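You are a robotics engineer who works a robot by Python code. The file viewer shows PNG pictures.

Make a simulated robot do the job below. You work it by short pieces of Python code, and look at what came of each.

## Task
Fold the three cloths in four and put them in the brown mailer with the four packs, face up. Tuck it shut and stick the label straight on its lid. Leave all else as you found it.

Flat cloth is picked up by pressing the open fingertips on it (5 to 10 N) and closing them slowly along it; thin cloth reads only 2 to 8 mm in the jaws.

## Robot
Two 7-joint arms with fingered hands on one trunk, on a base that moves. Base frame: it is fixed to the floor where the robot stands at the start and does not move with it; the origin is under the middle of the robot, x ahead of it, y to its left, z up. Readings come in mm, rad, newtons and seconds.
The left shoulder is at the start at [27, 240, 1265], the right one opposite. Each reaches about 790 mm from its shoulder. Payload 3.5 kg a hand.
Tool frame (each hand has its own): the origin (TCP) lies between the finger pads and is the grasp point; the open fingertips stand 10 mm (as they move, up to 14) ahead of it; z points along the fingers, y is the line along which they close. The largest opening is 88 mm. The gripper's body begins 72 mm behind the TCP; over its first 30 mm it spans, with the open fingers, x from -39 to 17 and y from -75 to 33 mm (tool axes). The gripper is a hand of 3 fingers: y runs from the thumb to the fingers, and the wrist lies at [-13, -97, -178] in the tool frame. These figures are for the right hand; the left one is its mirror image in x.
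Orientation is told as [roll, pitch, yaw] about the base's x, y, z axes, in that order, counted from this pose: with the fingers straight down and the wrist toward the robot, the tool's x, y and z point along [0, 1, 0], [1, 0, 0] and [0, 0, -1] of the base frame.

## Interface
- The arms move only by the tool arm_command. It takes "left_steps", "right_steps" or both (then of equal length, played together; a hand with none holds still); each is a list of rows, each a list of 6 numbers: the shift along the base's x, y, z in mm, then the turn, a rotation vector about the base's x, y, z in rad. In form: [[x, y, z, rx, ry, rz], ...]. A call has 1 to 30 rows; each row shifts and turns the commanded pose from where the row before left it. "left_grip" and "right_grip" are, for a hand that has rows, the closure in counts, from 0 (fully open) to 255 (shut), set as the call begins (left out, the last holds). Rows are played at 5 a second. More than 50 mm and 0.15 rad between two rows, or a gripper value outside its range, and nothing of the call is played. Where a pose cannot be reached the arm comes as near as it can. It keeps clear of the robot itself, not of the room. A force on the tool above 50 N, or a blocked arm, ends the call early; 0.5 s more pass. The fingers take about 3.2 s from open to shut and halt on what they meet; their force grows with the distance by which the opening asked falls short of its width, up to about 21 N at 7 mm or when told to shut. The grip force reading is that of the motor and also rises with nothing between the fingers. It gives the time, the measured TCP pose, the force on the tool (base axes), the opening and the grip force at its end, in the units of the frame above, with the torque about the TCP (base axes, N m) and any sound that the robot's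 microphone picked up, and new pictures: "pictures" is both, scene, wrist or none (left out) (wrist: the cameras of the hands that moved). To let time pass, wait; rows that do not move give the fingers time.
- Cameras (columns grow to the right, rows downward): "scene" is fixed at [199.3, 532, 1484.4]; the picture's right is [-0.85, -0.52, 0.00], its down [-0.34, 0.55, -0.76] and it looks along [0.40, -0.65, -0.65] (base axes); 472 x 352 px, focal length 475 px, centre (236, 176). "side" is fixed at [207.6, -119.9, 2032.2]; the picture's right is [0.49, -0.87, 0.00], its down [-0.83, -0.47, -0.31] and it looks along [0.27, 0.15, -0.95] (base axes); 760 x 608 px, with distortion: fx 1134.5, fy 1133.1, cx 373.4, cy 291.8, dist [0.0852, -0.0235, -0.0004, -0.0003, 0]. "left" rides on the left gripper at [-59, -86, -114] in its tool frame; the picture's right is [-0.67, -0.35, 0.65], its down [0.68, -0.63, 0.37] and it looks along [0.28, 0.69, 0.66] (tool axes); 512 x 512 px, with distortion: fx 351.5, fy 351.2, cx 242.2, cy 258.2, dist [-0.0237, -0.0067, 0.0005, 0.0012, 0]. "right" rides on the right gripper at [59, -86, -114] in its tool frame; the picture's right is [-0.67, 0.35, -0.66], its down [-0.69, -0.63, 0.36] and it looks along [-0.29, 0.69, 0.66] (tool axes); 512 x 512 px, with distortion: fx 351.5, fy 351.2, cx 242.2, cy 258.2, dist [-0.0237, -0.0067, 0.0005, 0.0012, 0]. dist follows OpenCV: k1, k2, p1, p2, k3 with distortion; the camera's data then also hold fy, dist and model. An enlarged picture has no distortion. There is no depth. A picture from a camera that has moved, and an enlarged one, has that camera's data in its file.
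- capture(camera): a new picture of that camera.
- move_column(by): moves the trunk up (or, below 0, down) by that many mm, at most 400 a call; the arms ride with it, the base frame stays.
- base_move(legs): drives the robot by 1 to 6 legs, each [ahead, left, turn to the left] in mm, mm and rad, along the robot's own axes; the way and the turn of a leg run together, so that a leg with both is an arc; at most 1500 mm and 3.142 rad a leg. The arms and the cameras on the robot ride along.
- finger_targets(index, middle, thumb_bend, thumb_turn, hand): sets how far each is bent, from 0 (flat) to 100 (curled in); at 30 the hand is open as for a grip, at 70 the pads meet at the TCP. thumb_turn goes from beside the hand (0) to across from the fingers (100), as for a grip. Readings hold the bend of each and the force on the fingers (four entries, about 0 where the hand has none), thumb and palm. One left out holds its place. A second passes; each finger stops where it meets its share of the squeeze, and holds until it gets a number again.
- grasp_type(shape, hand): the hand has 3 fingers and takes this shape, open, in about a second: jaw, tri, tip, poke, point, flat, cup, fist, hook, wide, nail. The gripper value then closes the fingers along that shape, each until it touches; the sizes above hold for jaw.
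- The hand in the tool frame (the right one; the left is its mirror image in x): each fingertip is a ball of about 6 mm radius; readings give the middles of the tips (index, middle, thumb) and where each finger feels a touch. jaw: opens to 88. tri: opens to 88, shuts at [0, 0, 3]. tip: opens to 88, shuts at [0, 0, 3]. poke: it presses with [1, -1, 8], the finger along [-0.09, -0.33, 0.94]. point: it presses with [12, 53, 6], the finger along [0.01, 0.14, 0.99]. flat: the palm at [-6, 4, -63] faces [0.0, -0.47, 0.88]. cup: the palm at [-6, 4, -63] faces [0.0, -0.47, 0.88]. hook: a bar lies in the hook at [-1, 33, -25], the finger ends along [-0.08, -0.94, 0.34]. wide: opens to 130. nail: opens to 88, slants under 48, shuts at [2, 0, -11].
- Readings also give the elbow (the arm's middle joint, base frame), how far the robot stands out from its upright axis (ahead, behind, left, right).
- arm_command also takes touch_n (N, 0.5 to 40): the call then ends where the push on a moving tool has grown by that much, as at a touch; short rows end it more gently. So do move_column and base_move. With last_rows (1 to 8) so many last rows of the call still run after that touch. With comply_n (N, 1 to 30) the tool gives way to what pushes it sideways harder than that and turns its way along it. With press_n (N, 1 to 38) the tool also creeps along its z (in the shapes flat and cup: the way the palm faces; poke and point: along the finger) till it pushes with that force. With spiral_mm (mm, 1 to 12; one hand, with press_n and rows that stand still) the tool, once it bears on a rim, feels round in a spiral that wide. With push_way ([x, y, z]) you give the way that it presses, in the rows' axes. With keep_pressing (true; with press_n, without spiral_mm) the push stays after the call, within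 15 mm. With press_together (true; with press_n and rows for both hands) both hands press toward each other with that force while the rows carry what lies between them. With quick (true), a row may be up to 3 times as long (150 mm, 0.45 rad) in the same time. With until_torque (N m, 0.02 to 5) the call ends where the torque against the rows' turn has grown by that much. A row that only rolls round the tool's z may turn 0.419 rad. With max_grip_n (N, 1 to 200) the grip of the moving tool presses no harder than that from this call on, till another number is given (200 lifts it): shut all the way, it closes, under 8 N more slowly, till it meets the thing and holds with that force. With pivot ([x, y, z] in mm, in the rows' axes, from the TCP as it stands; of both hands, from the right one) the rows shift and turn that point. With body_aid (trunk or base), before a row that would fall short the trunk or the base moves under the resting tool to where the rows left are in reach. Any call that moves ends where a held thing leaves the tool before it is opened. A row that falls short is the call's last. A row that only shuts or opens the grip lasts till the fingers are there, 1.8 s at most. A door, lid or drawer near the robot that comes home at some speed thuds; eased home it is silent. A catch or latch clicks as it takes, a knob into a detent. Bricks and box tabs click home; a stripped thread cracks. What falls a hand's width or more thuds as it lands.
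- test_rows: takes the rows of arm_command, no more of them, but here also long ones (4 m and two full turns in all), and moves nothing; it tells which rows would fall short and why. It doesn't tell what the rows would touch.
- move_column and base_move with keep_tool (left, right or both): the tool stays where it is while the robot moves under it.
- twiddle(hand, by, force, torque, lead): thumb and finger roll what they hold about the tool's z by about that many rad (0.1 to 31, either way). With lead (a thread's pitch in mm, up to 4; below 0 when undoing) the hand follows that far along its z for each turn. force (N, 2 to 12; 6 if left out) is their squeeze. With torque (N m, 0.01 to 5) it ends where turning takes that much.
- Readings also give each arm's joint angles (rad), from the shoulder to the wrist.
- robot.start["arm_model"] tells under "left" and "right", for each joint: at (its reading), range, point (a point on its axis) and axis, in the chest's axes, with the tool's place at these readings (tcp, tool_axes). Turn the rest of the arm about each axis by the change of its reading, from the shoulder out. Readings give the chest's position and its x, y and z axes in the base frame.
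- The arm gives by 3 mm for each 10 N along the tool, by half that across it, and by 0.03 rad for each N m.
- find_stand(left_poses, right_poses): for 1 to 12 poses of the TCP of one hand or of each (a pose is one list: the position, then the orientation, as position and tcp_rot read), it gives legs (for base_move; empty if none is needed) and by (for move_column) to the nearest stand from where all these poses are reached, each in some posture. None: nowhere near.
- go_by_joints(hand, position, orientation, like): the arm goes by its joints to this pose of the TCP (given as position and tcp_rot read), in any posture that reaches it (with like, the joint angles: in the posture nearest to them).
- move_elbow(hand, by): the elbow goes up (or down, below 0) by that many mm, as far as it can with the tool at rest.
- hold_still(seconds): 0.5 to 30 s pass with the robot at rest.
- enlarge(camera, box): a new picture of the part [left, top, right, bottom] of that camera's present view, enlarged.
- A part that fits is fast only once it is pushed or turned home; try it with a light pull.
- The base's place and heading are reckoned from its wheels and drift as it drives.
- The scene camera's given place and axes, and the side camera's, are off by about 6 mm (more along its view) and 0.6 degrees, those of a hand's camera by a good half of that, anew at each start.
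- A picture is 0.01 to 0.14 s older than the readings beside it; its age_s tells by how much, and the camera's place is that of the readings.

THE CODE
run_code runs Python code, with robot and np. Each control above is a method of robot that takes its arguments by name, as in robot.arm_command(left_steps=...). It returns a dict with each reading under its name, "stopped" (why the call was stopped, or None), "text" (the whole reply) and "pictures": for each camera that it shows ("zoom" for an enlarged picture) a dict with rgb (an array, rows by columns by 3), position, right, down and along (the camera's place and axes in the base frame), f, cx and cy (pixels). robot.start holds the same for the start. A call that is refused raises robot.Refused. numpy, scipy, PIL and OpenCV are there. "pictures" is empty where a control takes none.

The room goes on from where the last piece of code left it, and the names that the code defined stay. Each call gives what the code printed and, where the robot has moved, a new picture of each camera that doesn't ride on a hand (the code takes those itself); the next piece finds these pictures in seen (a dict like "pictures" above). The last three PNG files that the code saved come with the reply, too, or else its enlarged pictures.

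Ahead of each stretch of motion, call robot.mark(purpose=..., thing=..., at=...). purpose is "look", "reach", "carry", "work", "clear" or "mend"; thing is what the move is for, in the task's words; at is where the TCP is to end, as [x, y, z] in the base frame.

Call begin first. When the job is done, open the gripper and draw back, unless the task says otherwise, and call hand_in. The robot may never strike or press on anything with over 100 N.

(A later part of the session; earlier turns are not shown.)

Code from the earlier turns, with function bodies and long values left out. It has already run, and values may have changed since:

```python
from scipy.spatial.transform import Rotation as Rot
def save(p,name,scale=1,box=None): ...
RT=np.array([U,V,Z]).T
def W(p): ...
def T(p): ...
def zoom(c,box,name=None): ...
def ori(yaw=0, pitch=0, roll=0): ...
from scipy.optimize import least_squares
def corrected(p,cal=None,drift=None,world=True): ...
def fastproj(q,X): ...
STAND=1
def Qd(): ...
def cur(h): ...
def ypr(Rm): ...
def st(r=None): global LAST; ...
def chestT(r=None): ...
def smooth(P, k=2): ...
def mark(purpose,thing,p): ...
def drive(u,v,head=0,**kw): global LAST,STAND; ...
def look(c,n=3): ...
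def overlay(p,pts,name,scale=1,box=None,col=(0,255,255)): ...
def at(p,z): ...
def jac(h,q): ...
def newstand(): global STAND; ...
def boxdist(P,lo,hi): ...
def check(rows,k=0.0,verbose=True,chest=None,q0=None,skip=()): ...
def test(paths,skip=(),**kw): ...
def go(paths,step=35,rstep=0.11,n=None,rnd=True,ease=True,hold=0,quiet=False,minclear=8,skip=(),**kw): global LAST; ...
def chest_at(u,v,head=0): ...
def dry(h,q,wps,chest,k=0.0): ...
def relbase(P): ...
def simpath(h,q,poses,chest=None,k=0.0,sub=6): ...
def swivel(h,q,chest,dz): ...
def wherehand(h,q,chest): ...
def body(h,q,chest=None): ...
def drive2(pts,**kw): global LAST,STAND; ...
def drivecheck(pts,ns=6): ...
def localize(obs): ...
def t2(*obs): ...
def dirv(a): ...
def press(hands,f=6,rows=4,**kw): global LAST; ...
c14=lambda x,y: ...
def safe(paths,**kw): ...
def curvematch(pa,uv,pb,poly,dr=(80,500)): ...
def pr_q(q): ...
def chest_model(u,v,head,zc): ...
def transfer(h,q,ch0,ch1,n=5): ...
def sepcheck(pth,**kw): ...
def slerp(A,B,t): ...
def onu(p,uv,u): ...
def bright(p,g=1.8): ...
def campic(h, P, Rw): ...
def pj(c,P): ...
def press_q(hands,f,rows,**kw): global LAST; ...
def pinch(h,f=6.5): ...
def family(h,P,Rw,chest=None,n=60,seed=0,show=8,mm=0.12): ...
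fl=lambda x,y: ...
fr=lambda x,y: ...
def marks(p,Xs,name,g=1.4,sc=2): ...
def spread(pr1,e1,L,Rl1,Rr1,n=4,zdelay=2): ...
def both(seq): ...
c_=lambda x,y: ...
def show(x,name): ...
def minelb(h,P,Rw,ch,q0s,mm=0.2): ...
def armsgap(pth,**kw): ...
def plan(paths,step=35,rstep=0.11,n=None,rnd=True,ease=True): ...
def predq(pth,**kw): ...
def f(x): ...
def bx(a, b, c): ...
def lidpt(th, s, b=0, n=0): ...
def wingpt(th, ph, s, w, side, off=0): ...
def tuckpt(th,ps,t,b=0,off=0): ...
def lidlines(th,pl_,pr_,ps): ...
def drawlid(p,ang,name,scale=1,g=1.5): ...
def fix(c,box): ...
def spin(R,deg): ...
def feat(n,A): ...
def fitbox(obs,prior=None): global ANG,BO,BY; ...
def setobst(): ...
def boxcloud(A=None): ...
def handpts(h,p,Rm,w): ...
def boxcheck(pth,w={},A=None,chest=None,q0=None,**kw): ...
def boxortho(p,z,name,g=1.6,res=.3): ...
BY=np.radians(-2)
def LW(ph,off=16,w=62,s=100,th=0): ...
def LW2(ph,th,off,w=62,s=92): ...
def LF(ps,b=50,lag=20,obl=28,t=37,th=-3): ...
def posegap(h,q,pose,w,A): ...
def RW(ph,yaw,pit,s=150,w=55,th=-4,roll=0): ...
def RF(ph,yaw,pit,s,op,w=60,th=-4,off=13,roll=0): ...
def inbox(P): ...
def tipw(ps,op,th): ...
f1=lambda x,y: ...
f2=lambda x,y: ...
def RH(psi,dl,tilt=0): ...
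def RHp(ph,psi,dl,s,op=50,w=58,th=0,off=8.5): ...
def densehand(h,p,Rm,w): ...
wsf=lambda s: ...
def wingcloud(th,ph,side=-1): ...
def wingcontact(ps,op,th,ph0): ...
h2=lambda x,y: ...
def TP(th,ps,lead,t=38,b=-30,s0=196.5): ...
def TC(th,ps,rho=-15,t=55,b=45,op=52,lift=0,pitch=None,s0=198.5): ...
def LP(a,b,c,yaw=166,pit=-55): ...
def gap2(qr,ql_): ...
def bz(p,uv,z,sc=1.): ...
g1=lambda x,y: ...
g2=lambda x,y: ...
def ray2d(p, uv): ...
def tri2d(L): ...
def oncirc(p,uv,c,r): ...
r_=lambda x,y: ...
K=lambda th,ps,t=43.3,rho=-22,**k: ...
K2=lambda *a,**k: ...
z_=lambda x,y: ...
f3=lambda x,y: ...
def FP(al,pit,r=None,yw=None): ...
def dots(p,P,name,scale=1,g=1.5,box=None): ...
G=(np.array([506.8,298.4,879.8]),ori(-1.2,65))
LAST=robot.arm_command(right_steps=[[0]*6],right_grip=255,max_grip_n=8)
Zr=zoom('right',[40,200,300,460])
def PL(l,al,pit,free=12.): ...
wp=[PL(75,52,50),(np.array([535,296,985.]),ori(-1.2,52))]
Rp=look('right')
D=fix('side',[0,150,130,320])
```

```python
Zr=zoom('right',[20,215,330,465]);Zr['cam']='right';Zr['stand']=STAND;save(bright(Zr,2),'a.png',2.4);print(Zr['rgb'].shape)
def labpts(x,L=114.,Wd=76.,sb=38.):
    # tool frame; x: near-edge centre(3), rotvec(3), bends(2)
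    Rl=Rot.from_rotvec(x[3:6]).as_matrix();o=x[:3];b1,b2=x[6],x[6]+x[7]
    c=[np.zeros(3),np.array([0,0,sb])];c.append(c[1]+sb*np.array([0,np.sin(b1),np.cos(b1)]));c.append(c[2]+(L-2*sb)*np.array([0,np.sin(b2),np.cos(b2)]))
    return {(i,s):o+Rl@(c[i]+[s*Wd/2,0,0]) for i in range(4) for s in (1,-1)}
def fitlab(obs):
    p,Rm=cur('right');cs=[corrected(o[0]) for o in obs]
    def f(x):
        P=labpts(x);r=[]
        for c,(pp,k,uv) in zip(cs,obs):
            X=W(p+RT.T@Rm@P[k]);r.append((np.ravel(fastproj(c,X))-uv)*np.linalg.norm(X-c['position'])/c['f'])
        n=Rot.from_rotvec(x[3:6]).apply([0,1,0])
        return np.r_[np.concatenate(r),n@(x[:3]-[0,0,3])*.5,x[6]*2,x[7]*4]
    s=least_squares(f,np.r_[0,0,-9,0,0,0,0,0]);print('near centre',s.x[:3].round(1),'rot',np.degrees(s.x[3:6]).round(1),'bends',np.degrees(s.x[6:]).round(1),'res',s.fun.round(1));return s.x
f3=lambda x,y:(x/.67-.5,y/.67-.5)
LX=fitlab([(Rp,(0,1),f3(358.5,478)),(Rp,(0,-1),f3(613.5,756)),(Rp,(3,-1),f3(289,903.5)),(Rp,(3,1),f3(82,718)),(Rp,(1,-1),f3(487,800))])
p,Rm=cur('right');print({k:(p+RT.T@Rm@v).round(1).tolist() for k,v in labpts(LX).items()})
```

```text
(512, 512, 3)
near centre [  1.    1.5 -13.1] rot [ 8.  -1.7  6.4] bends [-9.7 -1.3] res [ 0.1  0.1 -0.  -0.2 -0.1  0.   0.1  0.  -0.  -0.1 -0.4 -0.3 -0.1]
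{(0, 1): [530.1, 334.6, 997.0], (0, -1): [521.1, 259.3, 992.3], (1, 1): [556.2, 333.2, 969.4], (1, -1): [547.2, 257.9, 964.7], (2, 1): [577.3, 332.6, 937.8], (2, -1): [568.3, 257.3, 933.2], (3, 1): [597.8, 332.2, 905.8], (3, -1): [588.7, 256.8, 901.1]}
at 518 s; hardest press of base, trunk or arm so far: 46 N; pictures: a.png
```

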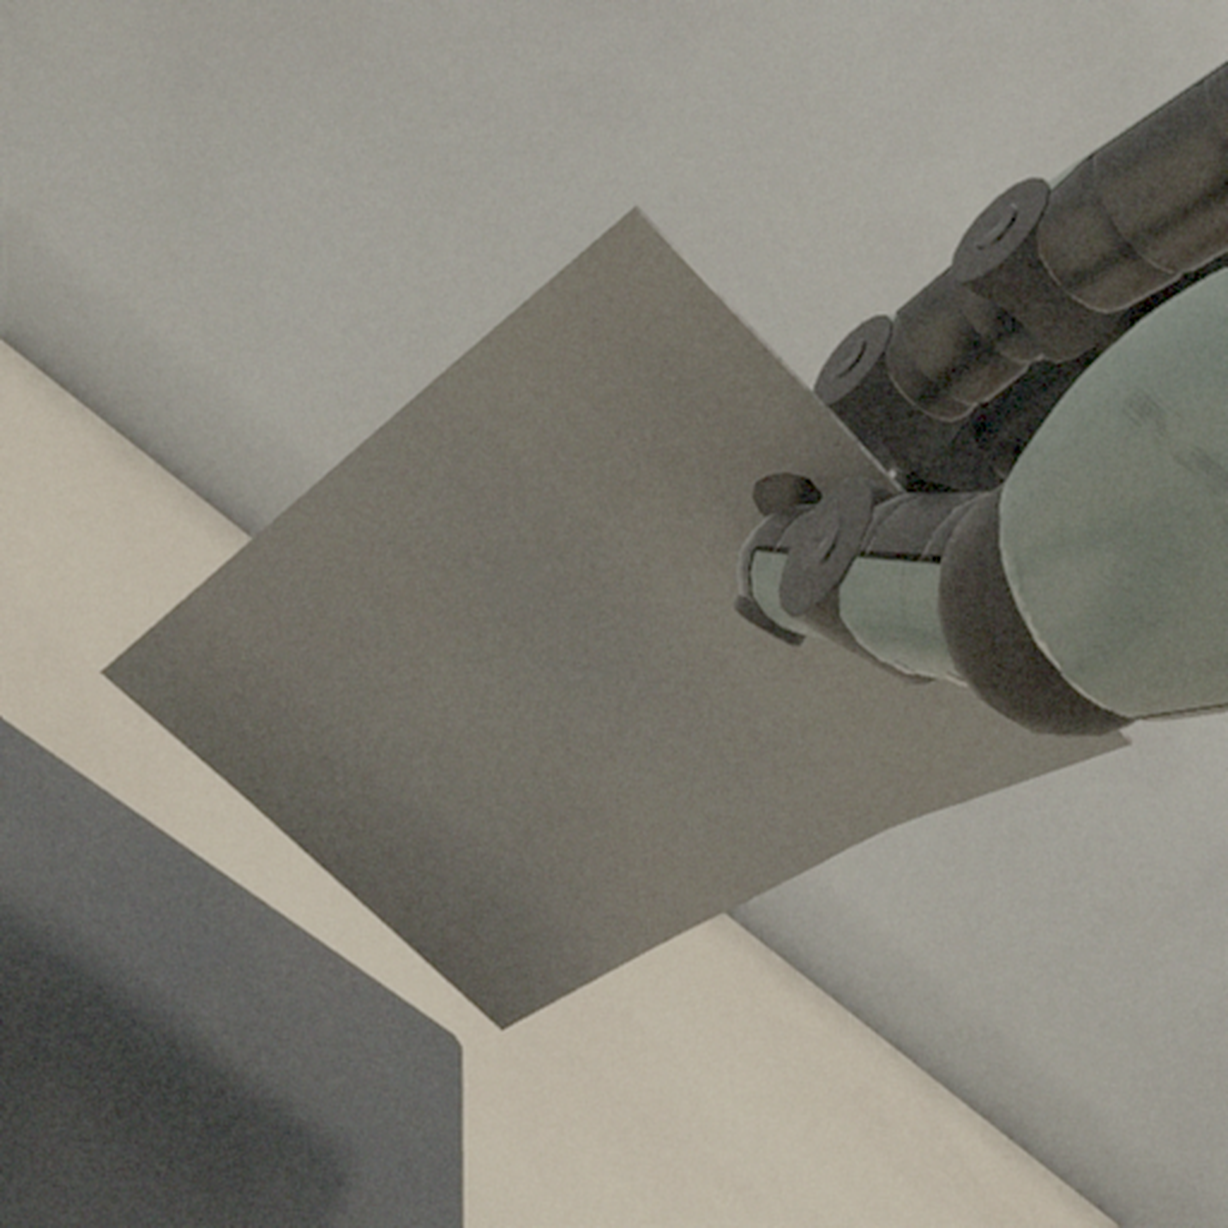

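```python
ZL=883.5
def LabPose(a,b,h,slope,dyaw=0,x=None):
    # pinch point at (a,b), h over the lid; near segment sloping down by `slope`; label's cross axis along the mailer's b
    x=LX if x is None else x;Rl=Rot.from_rotvec(x[3:6]).as_matrix();R_=ori(np.degrees(BY)+dyaw,90-slope)@Rl.T
    P=bx(a,b,ZL-888+h);pin=x[:3]+Rl@[0,0,16.]
    return (P-RT.T@R_@pin,R_)
H=LabPose(-120,0,84,36)
rw=[(np.array([480,235,985.]),ori(3,58)),(np.array([445,90,978.]),ori(10,61)),(np.array([452,-90,972.]),H[1]),H]
print(H[0].round(),ypr(H[1]),{k:inbox(H[0]+RT.T@H[1]@v).round(1).tolist() for k,v in labpts(LX).items()})
test({'right':rw},step=30)
rows=plan({'right':rw},step=30)['right_steps'];p,Rm=cur('right');pl,Rl_=cur('left');LS=body('left',LAST['left_joint angles'])+handpts('left',pl,Rl_,0)
for r in rows:
    p=p+T(Qd()@np.array(r[:3]));Rm=Rot.from_rotvec(Qd()@np.array(r[3:])).as_matrix()@Rm;X=np.array([p+RT.T@Rm@v for v in labpts(LX).values()]+[s[0] for s in handpts('right',p,Rm,0)])
    print(p.round(),'low',X[:,2].min().round(),'gap to left',round(min(np.linalg.norm(X-s[0],axis=1).min()-s[1] for s in LS)),end=' | ')
```

```text
[ 510. -128.  969.] [23.3 61.5 -9.5] {(0, 1): [-132.9, 38.0, 88.9], (0, -1): [-132.9, -38.0, 88.9], (1, 1): [-102.2, 38.0, 66.6], (1, -1): [-102.2, -38.0, 66.6], (2, 1): [-75.7, 38.0, 39.4], (2, -1): [-75.7, -38.0, 39.4], (3, 1): [-49.7, 38.0, 11.6], (3, -1): [-49.7, -38.0, 11.6]}
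17 rows: every row is in reach
  chk right {} elbow end [  71.3 -274.3 1092.3] err 0.0 limits {4: np.float64(0.11), 7: np.float64(0.02)}
  chk arms 39 ('upper', 'palm')
[525. 285. 985.] low 902.0 gap to left 47 | [505. 263. 985.] low 904.0 gap to left 61 | [489. 239. 985.] low 906.0 gap to left 71 | [477. 212. 984.] low 907.0 gap to left 79 | [468. 184. 983.] low 906.0 gap to left 84 | [461. 155. 981.] low 906.0 gap to left 90 | [455. 127. 980.] low 905.0 gap to left 83 | [451.  97. 979.] low 904.0 gap to left 64 | [449.  68. 977.] low 904.0 gap to left 49 | [448.  39. 976.] low 903.0 gap to left 44 | [448.   9. 975.] low 903.0 gap to left 39 | [449. -20. 974.] low 903.0 gap to left 50 | [453. -49. 973.] low 903.0 gap to left 43 | [460. -78. 972.] low 902.0 gap to left 43 | [ 473. -104.  971.] low 901.0 gap to left 47 | [ 498. -120.  970.] low 900.0 gap to left 44 | [ 510. -128.  969.] low 900.0 gap to left 44 |
at 518 s; hardest press of base, trunk or arm so far: 46 N; pictures: scene, side
```

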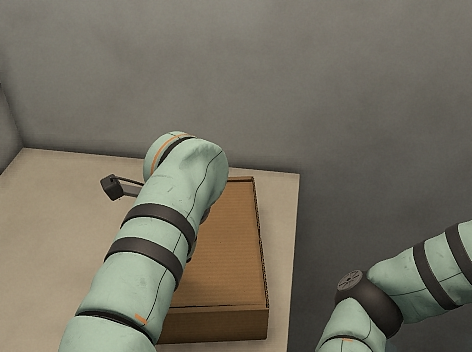

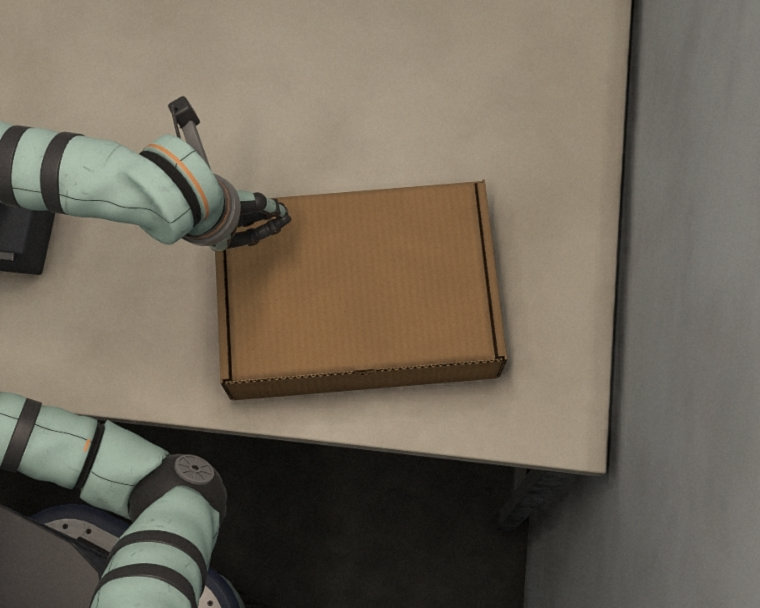

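```python
q=LAST['right_joint angles']
def showq(rw):
    o=simpath('right',q,rw+[LabPose(-137,0,16,42)])
    for x in o[5::6]: print('   ',x[0].round(2).tolist(),x[1][3].round(),round(x[2],1))
showq(rw)
for sl in (42,46):
    H=LabPose(-115,0,92,sl)
    rw2=[(np.array([485,235,990.]),ori(8,52)),(np.array([455,90,986.]),ori(18,52)),(np.array([460,-90,980.]),H[1]),H];print(sl,ypr(H[1]));showq(rw2)
```

```text
[0.84, 0.24, -1.36, 2.13, -0.34, -1.71, 1.8] [237. -65. 933.] 0.0
    [0.84, 0.92, -1.42, 2.41, -0.58, -1.36, 2.08] [ 155. -227. 1016.] 0.0
    [0.85, 1.46, -1.4, 2.16, -1.23, -0.95, 2.84] [  61. -281. 1135.] 0.0
    [0.7, 1.31, -1.06, 1.9, -1.49, -0.67, 2.98] [  70. -274. 1091.] 0.0
    [0.63, 1.25, -1.1, 1.84, -1.57, -0.64, 2.98] [  66. -268. 1069.] 4.5
42 [21.3 55.6 -7.1]
    [0.87, 0.28, -1.29, 2.19, -0.16, -1.63, 1.7] [244. -78. 944.] 0.0
    [0.87, 1.01, -1.27, 2.45, -0.33, -1.06, 1.88] [ 149. -244. 1044.] 0.0
    [0.61, 1.44, -1.0, 2.2, -1.16, -0.61, 2.61] [  37. -279. 1116.] 0.0
    [0.72, 1.34, -1.0, 1.95, -1.38, -0.48, 2.83] [  69. -276. 1101.] 0.2
    [0.62, 1.25, -1.08, 1.85, -1.57, -0.63, 2.96] [  64. -267. 1066.] 6.9
46 [20.3 51.7 -5.8]
    [0.87, 0.28, -1.29, 2.19, -0.16, -1.63, 1.7] [244. -78. 944.] 0.0
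    [0.87, 1.01, -1.27, 2.45, -0.33, -1.06, 1.88] [ 149. -244. 1044.] 0.0
    [0.64, 1.47, -1.01, 2.22, -1.03, -0.55, 2.5] [  38. -280. 1127.] 0.1
    [0.72, 1.35, -0.97, 1.97, -1.27, -0.37, 2.69] [  68. -277. 1106.] 0.1
    [0.63, 1.25, -1.1, 1.84, -1.57, -0.64, 2.98] [  66. -268. 1068.] 4.7
at 518 s; hardest press of base, trunk or arm so far: 46 N; pictures: none, as the robot has not moved
```

```python
for sl,mids in [(38,[(np.array([480,235,987.]),ori(3,58)),(np.array([445,90,981.]),ori(8,60))]),(38,[(np.array([480,235,987.]),ori(-1,55)),(np.array([450,90,983.]),ori(-1,52))])]:
    H=LabPose(-118,0,87,sl)
    for third in [(np.array([452,-90,976.]),H[1]),(np.array([455,-95,982.]),ori(2,50))]:
        rw2=mids+[third,H];showq(rw2)
        test({'right':rw2+[LabPose(-122,0,50,38),LabPose(-137,0,16,42),LabPose(-175,0,22,42)]},step=32,rstep=.14)
```

```text
[0.84, 0.24, -1.36, 2.13, -0.34, -1.71, 1.8] [238. -65. 933.] 0.0
    [0.82, 0.89, -1.39, 2.43, -0.52, -1.4, 2.03] [ 156. -222. 1009.] 0.0
    [0.84, 1.48, -1.36, 2.19, -1.2, -0.88, 2.8] [  56. -282. 1140.] 0.0
    [0.94, 1.37, -1.35, 1.93, -1.33, -0.77, 2.98] [  90. -279. 1128.] 0.2
    [0.63, 1.25, -1.1, 1.84, -1.57, -0.64, 2.98] [  66. -268. 1069.] 4.6
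19 rows: right hand would fall short: row 18 (row 18: joint 7 at its end (1 is at the shoulder); short by 24.0 mm and 0.017 rad; another posture of the arm reaches the last pose; with body_aid the robot looks for a place from which the rows are in reach)
right fingertips at the last pose, as now bent (base frame): [[470.0, 57.0, 910.0], [478.0, 45.0, 910.0], [469.0, 49.0, 903.0]]
  chk right {} elbow end [  17.9 -266.  1068.2] err 10.9 limits {4: np.float64(0.09), 7: np.float64(0.06)}
  chk arms 40 ('upper', 'palm')
    [0.84, 0.24, -1.36, 2.13, -0.34, -1.71, 1.8] [238. -65. 933.] 0.0
    [0.82, 0.89, -1.39, 2.43, -0.52, -1.4, 2.03] [ 156. -222. 1009.] 0.0
    [0.87, 1.48, -1.29, 2.36, -0.51, -0.96, 2.34] [  60. -282. 1146.] 0.0
    [0.85, 1.36, -1.23, 1.92, -1.38, -0.71, 2.96] [  82. -278. 1116.] 0.0
    [0.64, 1.25, -1.1, 1.84, -1.57, -0.65, 2.98] [  66. -268. 1069.] 4.3
20 rows: right hand would fall short: row 19 (row 19: joint 7 at its end (1 is at the shoulder); short by 22.0 mm and 0.017 rad; another posture of the arm reaches the last pose; with body_aid the robot looks for a place from which the rows are in reach)
right fingertips at the last pose, as now bent (base frame): [[470.0, 57.0, 910.0], [478.0, 45.0, 910.0], [470.0, 49.0, 903.0]]
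  chk right {} elbow end [  35.9 -274.5 1094.3] err 8.5 limits {4: np.float64(0.06), 7: np.float64(0.06)}
  chk arms 39 ('upper', 'palm')
    [0.8, 0.17, -1.32, 2.12, -0.28, -1.79, 1.75] [233. -44. 923.] 0.2
    [0.73, 0.72, -1.22, 2.47, -0.2, -1.62, 1.81] [ 162. -188.  968.] 0.0
    [0.66, 1.45, -1.13, 2.18, -1.25, -0.78, 2.75] [  41. -279. 1120.] 0.1
    [0.78, 1.34, -1.14, 1.92, -1.42, -0.66, 2.95] [  76. -277. 1106.] 0.2
    [0.63, 1.25, -1.1, 1.84, -1.57, -0.64, 2.98] [  66. -268. 1069.] 4.5
19 rows: right hand would fall short: row 18 (row 18: joint 7 at its end (1 is at the shoulder); short by 23.0 mm and 0.017 rad; another posture of the arm reaches the last pose; with body_aid the robot looks for a place from which the rows are in reach)
right fingertips at the last pose, as now bent (base frame): [[470.0, 56.0, 910.0], [478.0, 45.0, 910.0], [469.0, 49.0, 903.0]]
  chk right {} elbow end [  11.3 -263.1 1062. ] err 7.7 limits {4: np.float64(0.04), 7: np.float64(0.09)}
  chk arms 39 ('upper', 'palm')
    [0.8, 0.17, -1.32, 2.12, -0.28, -1.79, 1.75] [233. -44. 923.] 0.2
    [0.73, 0.72, -1.22, 2.47, -0.2, -1.62, 1.81] [ 162. -188.  968.] 0.0
    [0.57, 1.41, -0.93, 2.35, -0.46, -0.83, 2.13] [  36. -277. 1108.] 0.0
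    [0.54, 1.23, -0.79, 1.91, -1.62, -0.44, 2.93] [  54. -266. 1061.] 0.1
    [0.63, 1.25, -1.1, 1.84, -1.57, -0.64, 2.98] [  66. -268. 1068.] 4.6
20 rows: every row is in reach
  chk right {} elbow end [  33.7 -273.7 1091.6] err 5.5 limits {4: np.float64(0.02), 7: np.float64(0.1)}
  chk arms 38 ('upper', 'palm')
at 518 s; hardest press of base, trunk or arm so far: 46 N; pictures: scene, side
```

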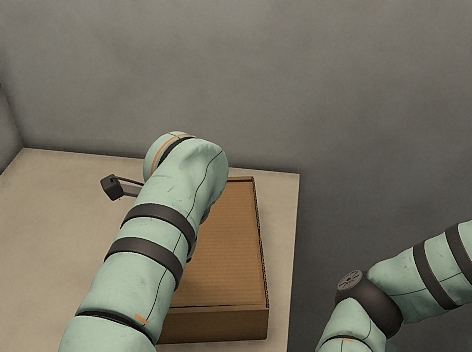

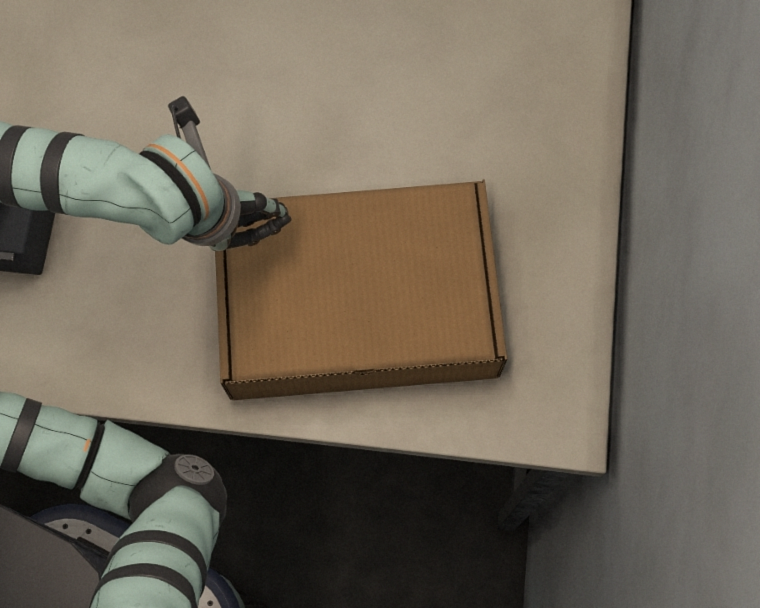

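```python
for b in (0,40):
    print('b',b);P=LabPose(-137,b,16,42);_=family('right',P[0],P[1],show=12,mm=.05)
print('paths')
def showq2(rw,b,sl=42):
    o=simpath('right',q,rw+[LabPose(-137,b,16,sl),LabPose(-175,b,22,sl)])
    for x in o[5::6]: print('   ',x[0].round(2).tolist(),x[1][3].round(),round(x[2],1))
for b,pit in [(0,35),(0,25),(25,45),(45,52)]:
    H=LabPose(-116,b,90,42);print(b,pit)
    showq2([(np.array([485,235,995.]),ori(-1,48)),(np.array([455,90,1000.]),ori(-1,pit)),(np.array([460,-95+b,1000.]),ori(4,pit)),H],b)
```

```text
b 0
   elb [ 83. -21. 859.] q [0.21, 0.07, 0.37, 1.8, 1.74, -1.12, -0.98]
   elb [148.  41. 872.] q [0.37, -0.22, 0.71, 1.81, 1.68, -1.54, -0.92]
   elb [  34. -100.  880.] q [0.14, 0.41, 0.07, 1.8, 1.89, -0.69, -1.1]
   elb [  16. -166.  922.] q [0.15, 0.69, -0.18, 1.8, 2.26, -0.36, -1.44]
   elb [  20. -217.  973.] q [0.24, 0.94, -0.45, 1.81, -2.81, -0.23, -2.54]
   elb [  27. -234.  997.] q [0.31, 1.04, -0.58, 1.81, -2.29, -0.3, -2.95]
   elb [ 335.   64. 1041.] q [1.43, -0.34, 2.2, 1.82, 1.65, -2.8, -0.8]
   elb [ 208. -245. 1189.] q [1.6, 1.09, -2.47, 1.81, -0.85, -1.51, -2.95]
   elb [ 56. -58. 865.] q [0.16, 0.23, 0.22, 1.8, -1.83, 0.92, 1.64]
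   elb [142.  38. 870.] q [0.36, -0.2, 0.68, 1.81, -2.34, 1.51, 1.34]
   elb [  25. -125.  893.] q [0.13, 0.51, -0.02, 1.8, -1.45, 0.56, 1.67]
   elb [  15. -181.  935.] q [0.17, 0.76, -0.25, 1.8, -0.83, 0.29, 1.36]
b 40
   elb [ 79.  22. 856.] q [0.15, -0.06, 0.35, 1.91, 1.65, -1.16, -0.96]
   elb [ 36. -48. 863.] q [0.09, 0.22, 0.11, 1.91, 1.7, -0.79, -1.0]
   elb [140.  81. 875.] q [0.31, -0.34, 0.67, 1.92, 1.62, -1.55, -0.93]
   elb [   8. -167.  924.] q [0.13, 0.72, -0.29, 1.91, 2.18, -0.2, -1.46]
   elb [  13. -199.  954.] q [0.19, 0.87, -0.44, 1.91, -2.81, -0.12, -2.69]
   elb [  54. -258. 1041.] q [0.51, 1.18, -0.96, 1.93, -1.5, -0.55, 2.75]
   elb [ 48. -24. 858.] q [0.1, 0.13, 0.18, 1.91, -1.94, 0.91, 1.68]
   elb [134.  77. 872.] q [0.29, -0.32, 0.63, 1.92, -2.4, 1.51, 1.33]
   elb [  14. -109.  886.] q [0.09, 0.47, -0.08, 1.91, -1.59, 0.49, 1.8]
   elb [   8. -174.  930.] q [0.14, 0.75, -0.32, 1.91, -0.91, 0.17, 1.47]
   elb [   9. -184.  939.] q [0.16, 0.8, -0.36, 1.91, -0.55, 0.13, 1.17]
   elb [  12. -197.  951.] q [0.18, 0.85, -0.42, 1.91, 0.12, 0.11, 0.54]
paths
0 35
    [0.79, 0.12, -1.21, 2.15, -0.11, -1.84, 1.63] [235. -30. 921.] 0.2
    [0.28, 0.02, -0.58, 2.49, 0.24, -1.66, 0.74] [114.  11. 862.] 0.0
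    [0.41, -0.14, 0.4, 2.36, 1.12, -1.84, 0.06] [157.  25. 874.] 0.0
    [0.42, -0.1, 0.55, 1.93, 1.56, -1.42, -0.67] [155.   7. 874.] 0.0
    [0.32, -0.14, 0.6, 1.81, 1.69, -1.42, -0.93] [128.  26. 865.] 0.2
    [0.23, -0.11, 0.61, 1.91, 1.77, -1.47, -0.87] [102.  24. 859.] 0.1
0 25
    [0.79, 0.12, -1.21, 2.15, -0.11, -1.84, 1.63] [235. -30. 921.] 0.2
    [0.62, 0.3, -0.65, 2.47, 0.69, -2.11, 1.35] [189. -86. 910.] 0.0
    [0.4, 0.67, -0.03, 2.32, 1.14, -1.52, 0.69] [  87. -182.  937.] 0.0
    [0.25, 0.61, -0.03, 1.92, 1.62, -0.53, -0.69] [  50. -158.  914.] 0.0
    [0.13, 0.46, 0.02, 1.8, 1.93, -0.63, -1.14] [  29. -112.  886.] 0.0
    [0.03, 0.49, 0.08, 1.89, 1.99, -0.66, -1.14] [  -5. -112.  890.] 0.1
25 45
    [0.79, 0.12, -1.21, 2.15, -0.11, -1.84, 1.63] [235. -30. 921.] 0.2
    [0.25, 0.22, -0.68, 2.49, -0.0, -1.35, 0.86] [ 87. -41. 863.] 0.0
    [0.16, 0.19, 0.09, 2.39, 0.93, -1.19, 0.11] [ 62. -45. 862.] 0.0
    [0.22, 0.41, 0.06, 1.99, 1.49, -0.72, -0.61] [  61. -108.  884.] 0.0
    [0.1, 0.33, 0.07, 1.87, 1.78, -0.71, -1.05] [ 31. -77. 871.] 0.0
    [0.0, 0.37, 0.11, 1.96, 1.84, -0.73, -1.04] [ -3. -77. 875.] 0.1
45 52
    [0.79, 0.12, -1.21, 2.15, -0.11, -1.84, 1.63] [235. -30. 921.] 0.2
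    [0.71, 0.69, -1.14, 2.49, -0.14, -1.61, 1.72] [ 163. -182.  962.] 0.0
    [0.25, 0.98, -0.46, 2.4, -0.06, -0.71, 1.31] [  20. -224.  983.] 0.0
    [0.33, 0.99, -0.45, 2.05, -0.26, -0.12, 1.22] [  40. -230.  989.] 0.0
    [0.16, 0.8, -0.38, 1.92, -0.44, 0.11, 1.06] [   9. -185.  940.] 0.3
    [0.03, 0.85, -0.3, 2.02, -0.44, 0.14, 1.05] [ -28. -185.  949.] 0.1
at 518 s; hardest press of base, trunk or arm so far: 46 N; pictures: none, as the robot has not moved
```

```python
def probe(rw,b):
    E_=LabPose(-137,b,16,42);tail=[E_,(E_[0],E_[1]@Rot.from_euler('z',.17).as_matrix()),(E_[0],E_[1]@Rot.from_euler('z',-.17).as_matrix()),LabPose(-175,b,22,42)]
    r1=plan({'right':rw},step=32)['right_steps'];p,Rm=rw[-1];Qi=Qd().T;r2=[]
    for P_,R_ in tail:
        r2.append(np.r_[Qi@RT@(P_-p),Qi@Rot.from_matrix(R_@Rm.T).as_rotvec()].tolist());p,Rm=P_,R_
    t=robot.test_rows(right_steps=r1+r2)['text'].split('\n')[0];print(len(r1),t)
    poses=[];p,Rm=cur('right')
    for row in r1:
        p=p+T(Qd()@np.array(row[:3]));Rm=Rot.from_rotvec(Qd()@np.array(row[3:])).as_matrix()@Rm;poses.append((p,Rm))
    o=simpath('right',q,poses+[E_],sub=2);print('   sim',o[-3][0].round(2),o[-1][0].round(2),o[-1][1][3].round(),'gap',min(gap2(x[0],LAST['left_joint angles']) for x in o),'low',min((p+RT.T@Rm@v)[2] for p,Rm in poses for v in labpts(LX).values()).round())
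CAND={}
for b,pit,u,z in [(0,35,470,1000),(0,28,470,1003),(0,42,470,996),(15,40,470,998),(0,35,485,1000)]:
    H=LabPose(-116,b,90,42)
    rw=[(np.array([495,235,z-4.]),ori(-1,48)),(np.array([u-5,90,z*1.]),ori(-1,pit)),(np.array([u,-95+b,z*1.]),ori(4,pit)),H];CAND[(b,pit,u)]=rw;print(b,pit,u,end=': ');probe(rw,b)
```

```text
0 35 470: 17 every row is in reach
   sim [ 0.3  1.  -0.4  1.9  0.2  0.   0.7] [ 0.2  0.9 -0.4  1.8  0.1  0.2  0.6] [  19. -214.  969.] gap (31, 'palm', 'wrist') low 899.0
0 28 470: 18 every row is in reach
   sim [ 0.4  1.1 -0.5  1.9  0.8  0.1  0.1] [ 0.3  1.  -0.6  1.8  0.7  0.3  0.1] [  27. -234.  996.] gap (19, 'palm', 'wrist') low 898.0
0 42 470: 17 every row is in reach
   sim [ 0.3  1.  -0.4  1.9 -0.3  0.   1.3] [ 0.2  0.8 -0.3  1.8 -0.5  0.2  1.1] [  16. -196.  949.] gap (33, 'palm', 'upper') low 899.0
15 40 470: 16 every row is in reach
   sim [ 0.3  1.  -0.4  2.  -0.1 -0.   1. ] [ 0.2  0.9 -0.4  1.9 -0.2  0.2  0.8] [  15. -200.  954.] gap (33, 'palm', 'upper') low 899.0
0 35 485: 17 every row is in reach
   sim [ 0.3  1.  -0.4  1.9  0.1  0.   0.9] [ 0.2  0.9 -0.4  1.8 -0.1  0.2  0.8] [  18. -208.  963.] gap (17, 'palm', 'wrist') low 899.0
at 518 s; hardest press of base, trunk or arm so far: 46 N; pictures: scene, side
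```

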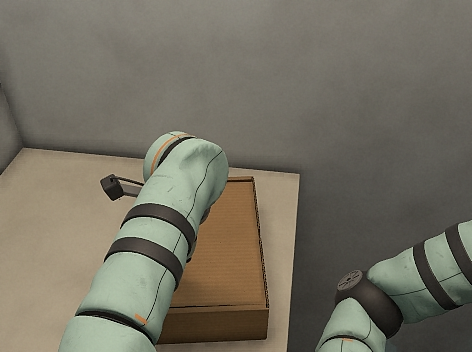

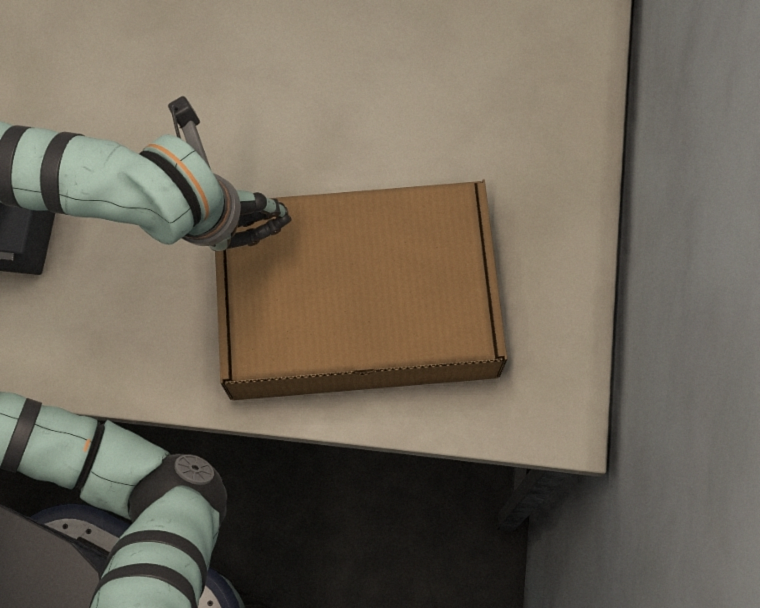

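```python
H=LabPose(-114,0,91,40)
rw=[(np.array([492,235,993.]),ori(-1,48)),(np.array([461,90,999.]),ori(-1,39)),(np.array([466,-95,999.]),ori(4,39)),H];probe(rw,0)
mark('carry','label',H[0])
go({'right':rw},step=30,skip=('disp',));print(LAST.get('right_touch'))
Z=fix('side',[200,150,530,420]);save(bright(Z,1.5),'a.png',1.4)
Rp=look('right');save(bright(Rp,1.6),'c.png',.67);Lp=look('left');save(bright(Lp,1.4),'b.png',.67)
```

```text
17 every row is in reach
   sim [ 0.4  1.1 -0.5  1.9  0.9  0.1  0. ] [ 0.3  1.1 -0.6  1.8  0.8  0.3 -0. ] [  29. -237. 1001.] gap (33, 'palm', 'upper') low 902.0
t 522.5 stopped None base [ 81.9 267.1 -21. ] chest [  93.9  260.3 1160.7] bow 7.4 out [570.0, 250.0, 300.0, 560.0] trunk [-237.0, 218.0]
  left [560.7 -45.4 975.5] ypr [121.6 -55.6  -0.3] F [0.  0.3 0.9] w 4.6 gf 21.2 ff [0.0, 0.0, 0.0, 0.0, 0.0, 0.0] elb [ 498.6  315.7 1144. ] q [1.6, 0.28, -1.17, 1.28, 1.73, -1.65, -1.98]
  right [ 516.3 -126.7  975.9] ypr [22.2 57.9 -8.1] F [ 3.2 -0.2 -0.3] w 0.0 gf 7.6 ff [4.6, 3.0, 0.0, 0.1, 8.0, 0.0] elb [  37.4 -228.8  989. ] q [0.32, 0.98, -0.38, 1.92, -0.14, 0.07, 1.01]
  >> right joints allow a turn about the tool's z of: [1.92, -4.014] | hardest press of base, trunk or arm so far: 46 N | stops so far: 2
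[[5.2, 1.7, 3.5], [-7.7, -1.8, 2.9], [-0.1, -0.5, 3.5]]
at 523 s; hardest press of base, trunk or arm so far: 46 N; pictures: scene, side, a.png, c.png, b.png
```

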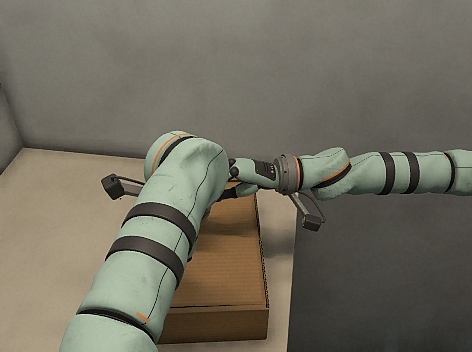

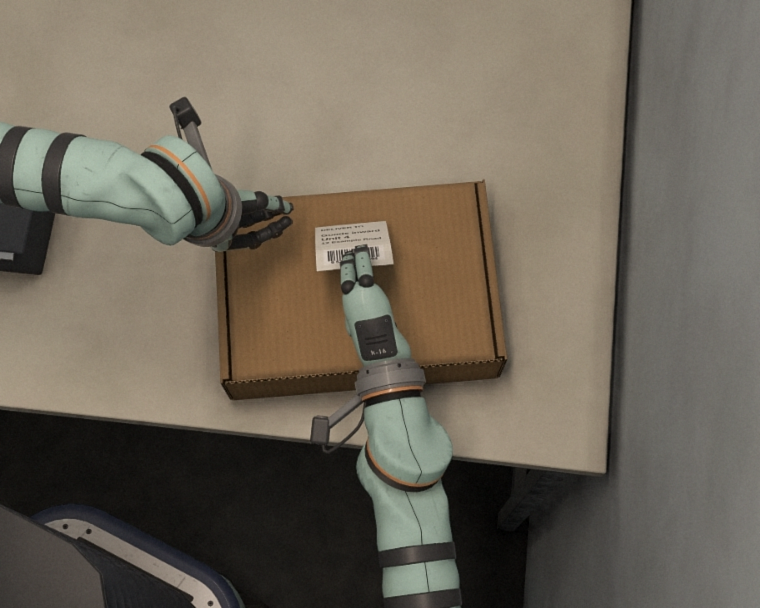

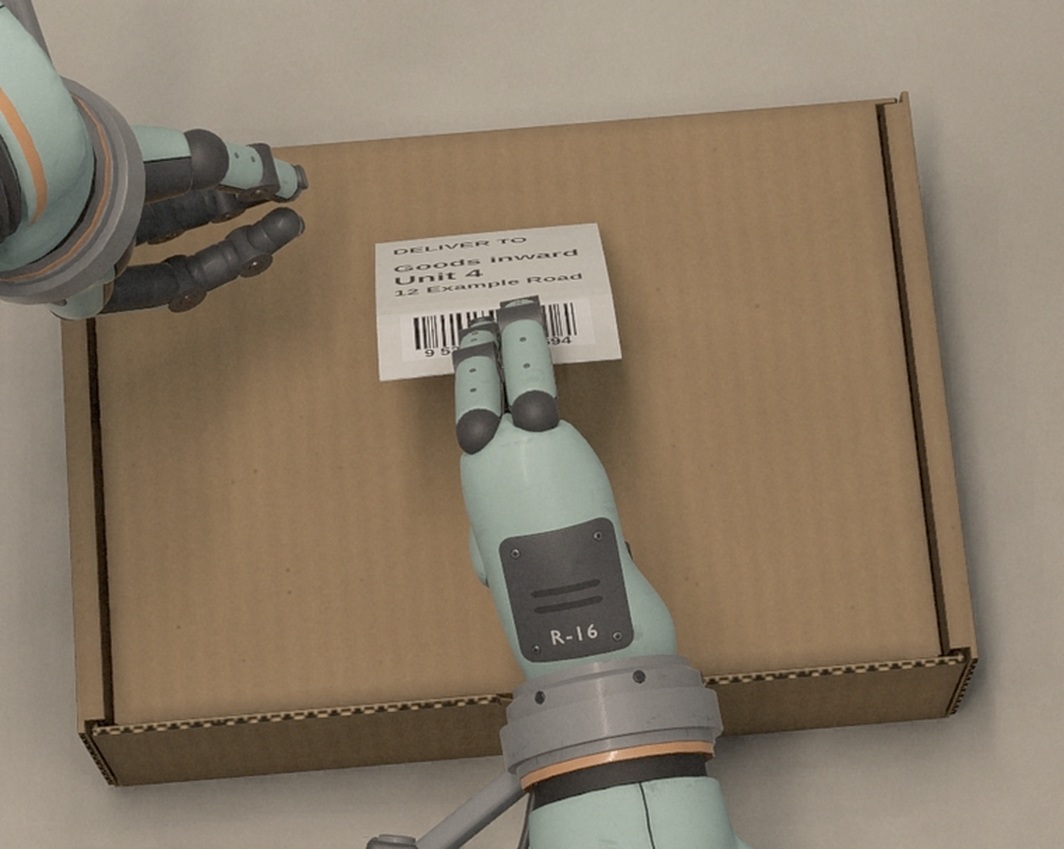

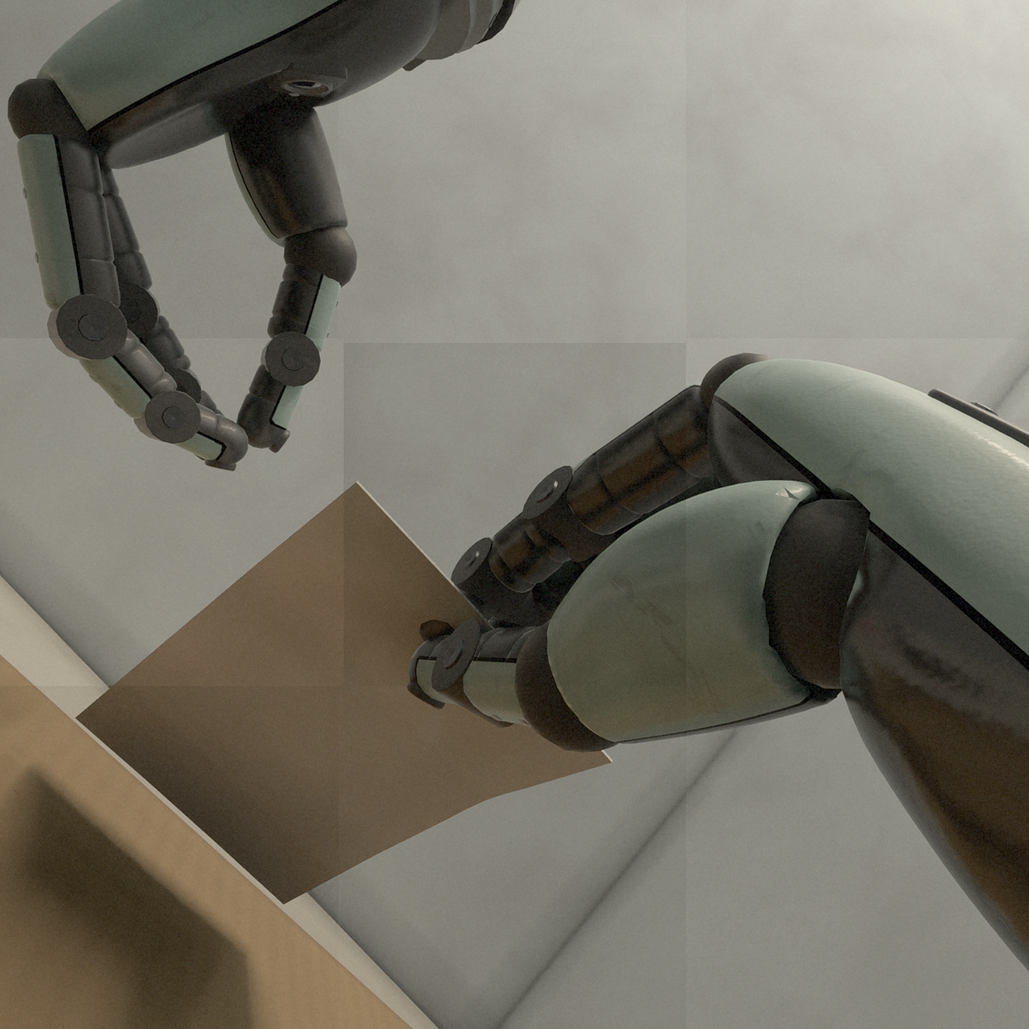

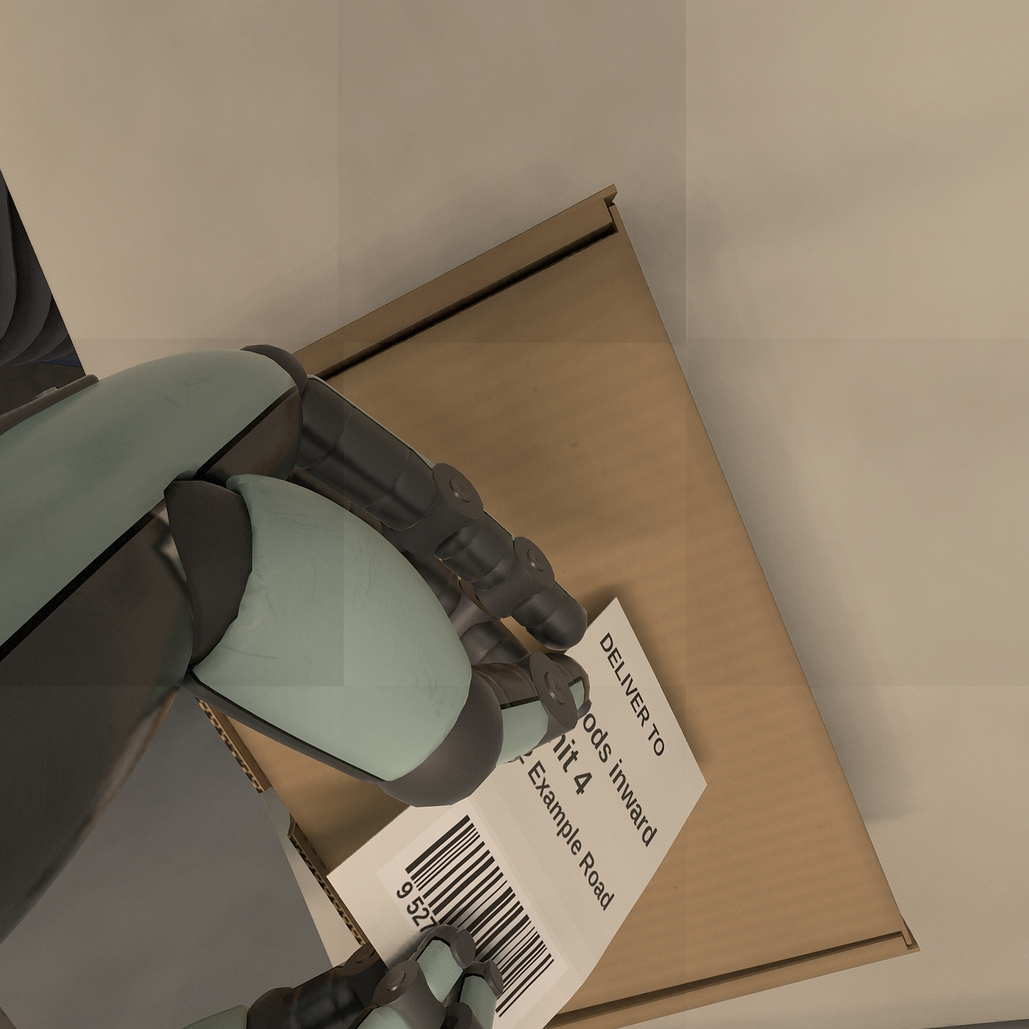

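```python
z_=lambda x,y:(x/1.4-.5,y/1.4-.5)
LX=fitlab([(Rp,(0,1),f3(357,482)),(Rp,(0,-1),f3(611.5,763)),(Rp,(3,-1),f3(284,904)),(Rp,(3,1),f3(77,718)),(Rp,(1,-1),f3(483,801)),
 (Z,(3,1),z_(375.5,243)),(Z,(3,-1),z_(596.5,223)),(Z,(0,1),z_(380,380)),(Z,(0,-1),z_(622,358)),(Lp,(3,1),f3(615,597)),(Lp,(3,-1),f3(706,784)),(Lp,(0,1),f3(328,876))])
p,Rm=cur('right');print({k:inbox(p+RT.T@Rm@v).round(1).tolist() for k,v in labpts(LX).items()})
print('lid corners side',[bz(Z,uv,884,1.4) for uv in [(878,104),(940,653),(115,724),(104,330),(300,147)]])
print('lid corners left',[bz(Lp,uv,884,.67) for uv in [(616,232),(905,945),(330,381),(625,227),(905,920)]])
```

```text
near centre [  1.5   2.  -10.2] rot [ 8.3 -1.   6.3] bends [-9.6 -0.4] res [-1.1  0.  -2.5 -1.6 -1.8 -1.4 -0.8 -0.9 -2.  -0.4 -0.4  2.6 -0.2  2.8 -0.3  1.6 -0.3  1.7  2.4  2.8  2.4  2.5  2.8  3.4 -0.  -0.3 -0. ]
{(0, 1): [-123.7, 38.9, 95.0], (0, -1): [-122.8, -37.1, 94.7], (1, 1): [-94.7, 39.4, 70.6], (1, -1): [-93.7, -36.6, 70.3], (2, 1): [-70.1, 39.8, 41.6], (2, -1): [-69.2, -36.2, 41.3], (3, 1): [-45.7, 40.2, 12.5], (3, -1): [-44.8, -35.8, 12.2]}
lid corners side [array([   1.1, -138.9,   -4. ]), array([-198.6, -137.9,   -4. ]), array([-200.1,  137.3,   -4. ]), array([-60.5, 135.4,  -4. ]), array([ 1.9, 64.2, -4. ])]
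lid corners left [array([ -3.1, 142.5,  -4. ]), array([  -4. , -143.7,   -4. ]), array([-101.2,  142. ,   -4. ]), array([ -0.3, 142.6,  -4. ]), array([  -0.5, -131.7,   -4. ])]
at 523 s; hardest press of base, trunk or arm so far: 46 N; pictures: none, as the robot has not moved
```

```python
ZL=884.
def LD(sg,dh=0,af=-44.5,sl=41): 
    s,t=np.radians([sg,sl]);return LabPose(af-76*np.cos(s)-22*np.cos(t),0,76*np.sin(s)+22*np.sin(t)+dh,sl)
def LT(a,b,h,yaw=122,pit=-49,op=20):
    R_=ori(yaw,pit);return (bx(a,b,ZL-888+6.5+h)-RT.T@R_@[2,op/2+6.5,3],R_)
rw=[LD(50,5),LD(48),LD(35),LD(20),LD(10),LD(1.5)]
pl,Rl_=cur('left');LE=LT(-64,8,16)
lw=[(pl+(LE[0]-pl)*f+[0,0,14*np.sin(np.pi*f)],slerp(Rl_,LE[1],f)) for f in (.04,.1,.3,.6,.85,1)]
print(cur('right')[0],[x[0].round().tolist() for x in rw],LE[0].round())
test({'right':rw,'left':lw},step=9,rstep=.05)
ol=simpath('left',LAST['left_joint angles'],[LE,LT(-64,8,0),LT(-64,-20,0)]);print([(x[0].round(2).tolist(),round(x[2],1)) for x in ol[5::6]])
print('right hand lowest',sorted([(round(inbox(s[0])[2]-s[1]+4,1),s[2]) for s in handpts('right',*rw[-1],0)])[:4])
print('left hand lowest',sorted([(round(inbox(s[0])[2]-s[1]+4,1),s[2]) for s in handpts('left',*LT(-64,8,0),20)])[:4])
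print(min((round(np.linalg.norm(a[0]-b[0])-a[1]-b[1]),a[2],b[2]) for a in handpts('right',*rw[-1],0) for b in handpts('left',*LE,20)+body('left',ol[5][0])))
```

```text
[ 516.3 -126.7  975.9] [[518.0, -128.0, 965.0], [516.0, -128.0, 958.0], [504.0, -130.0, 945.0], [495.0, -131.0, 928.0], [492.0, -132.0, 915.0], [491.0, -132.0, 904.0]] [ 572. -116.  921.]
13 rows: left hand would fall short: row 12, 13 (row 12: the arm is stretched; short by 9.0 mm and 0.0 rad; the last pose is in reach with the trunk moved by -50.0 mm; with body_aid the robot looks for a place from which the rows are in reach)
left fingertips at the last pose, as now bent (base frame): [[572.0, 118.0, 918.0], [563.0, 106.0, 918.0], [573.0, 110.0, 929.0]]
right fingertips at the last pose, as now bent (base frame): [[499.0, 74.0, 906.0], [508.0, 63.0, 906.0], [499.0, 67.0, 899.0]]
  chk right {} elbow end [  12.9 -199.1  951.2] err 0.1 limits {}
  chk left {} elbow end [ 367.9  186.  1145.9] err 7.3 limits {2: np.float64(0.09), 4: np.float64(0.06)}
[([1.76, -0.32, -1.08, 0.09, 1.76, -1.49, -2.61], np.float64(8.1)), ([1.68, -0.22, -1.15, 0.32, 1.75, -1.5, -2.49], np.float64(10.0)), ([1.74, -0.22, -1.37, 0.32, 1.97, -1.45, -2.48], np.float64(35.5))]
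right hand lowest [(np.float64(6.3), 'ttip'), (np.float64(7.5), 'tip2'), (np.float64(9.5), 'tmcp'), (np.float64(14.5), 'tbase')]
left hand lowest [(np.float64(0.0), 'tip'), (np.float64(0.0), 'tip'), (np.float64(2.4), 'dip'), (np.float64(2.4), 'dip')]
(45, 'tip', 'dip')
at 523 s; hardest press of base, trunk or arm so far: 46 N; pictures: scene, side
```

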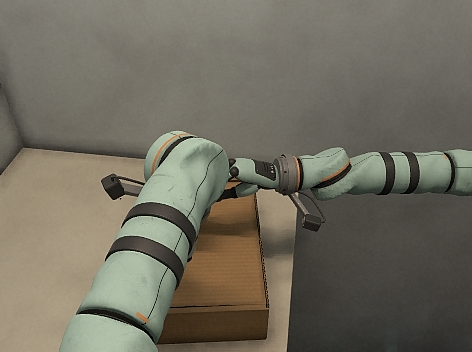

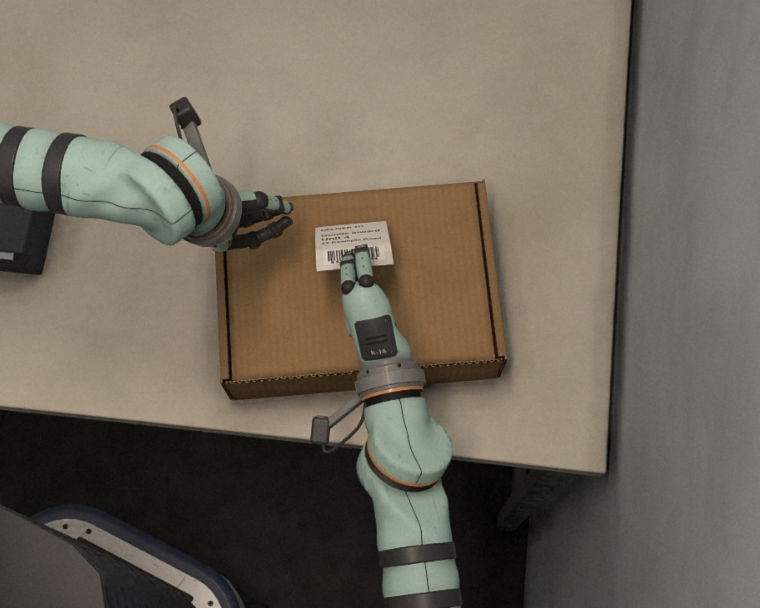

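```python
LTs=lambda a,b,h:LT(a,b,h,124,-56,0)
LE=LTs(-66,17,16)
lw=[(pl+(LE[0]-pl)*f+[0,0,14*np.sin(np.pi*f)],slerp(Rl_,LE[1],f)) for f in (.04,.1,.3,.6,.85,1)]
test({'right':rw+[rw[-1]],'left':lw+[LTs(-66,17,-8)]},step=9,rstep=.05)
ol=simpath('left',LAST['left_joint angles'],[LE,LTs(-66,17,0)]);print([(x[0].round(2).tolist(),round(x[2],1)) for x in ol[5::6]])
print('left hand lowest',sorted([(round(inbox(s[0])[2]-s[1]+4,1),s[2]) for s in handpts('left',*LTs(-66,17,0),0)])[:6])
for i,(r_,l_,sg) in enumerate(zip(rw,lw,(50,48,35,20,10,1.5))):
    tipb=inbox(l_[0]+RT.T@l_[1]@[2,6.5,3]);print(tipb.round(),'label height there',round((-44.5-tipb[0])*np.tan(np.radians(sg))-4))
```

```text
15 rows: every row is in reach
  chk right {} elbow end [  12.9 -199.   951.1] err 0.1 limits {}
  chk left {} elbow end [ 442.7  248.8 1102.9] err 0.3 limits {}
[([1.57, -0.0, -1.19, 0.82, 1.58, -1.46, -2.18], np.float64(0.0)), ([1.55, -0.02, -1.2, 0.79, 1.56, -1.43, -2.21], np.float64(0.0))]
left hand lowest [(np.float64(-2.1), 'pip'), (np.float64(-2.1), 'pip'), (np.float64(-1.7), 'dip'), (np.float64(-1.7), 'dip'), (np.float64(0.0), 'tip'), (np.float64(0.0), 'tip')]
[-60.  70.  80.] label height there 15
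[-60.  67.  79.] label height there 14
[-62.  56.  73.] label height there 8
[-64.  39.  57.] label height there 3
[-65.  25.  34.] label height there 0
[-66.  17.  18.] label height there -3
at 523 s; hardest press of base, trunk or arm so far: 46 N; pictures: scene, side
```

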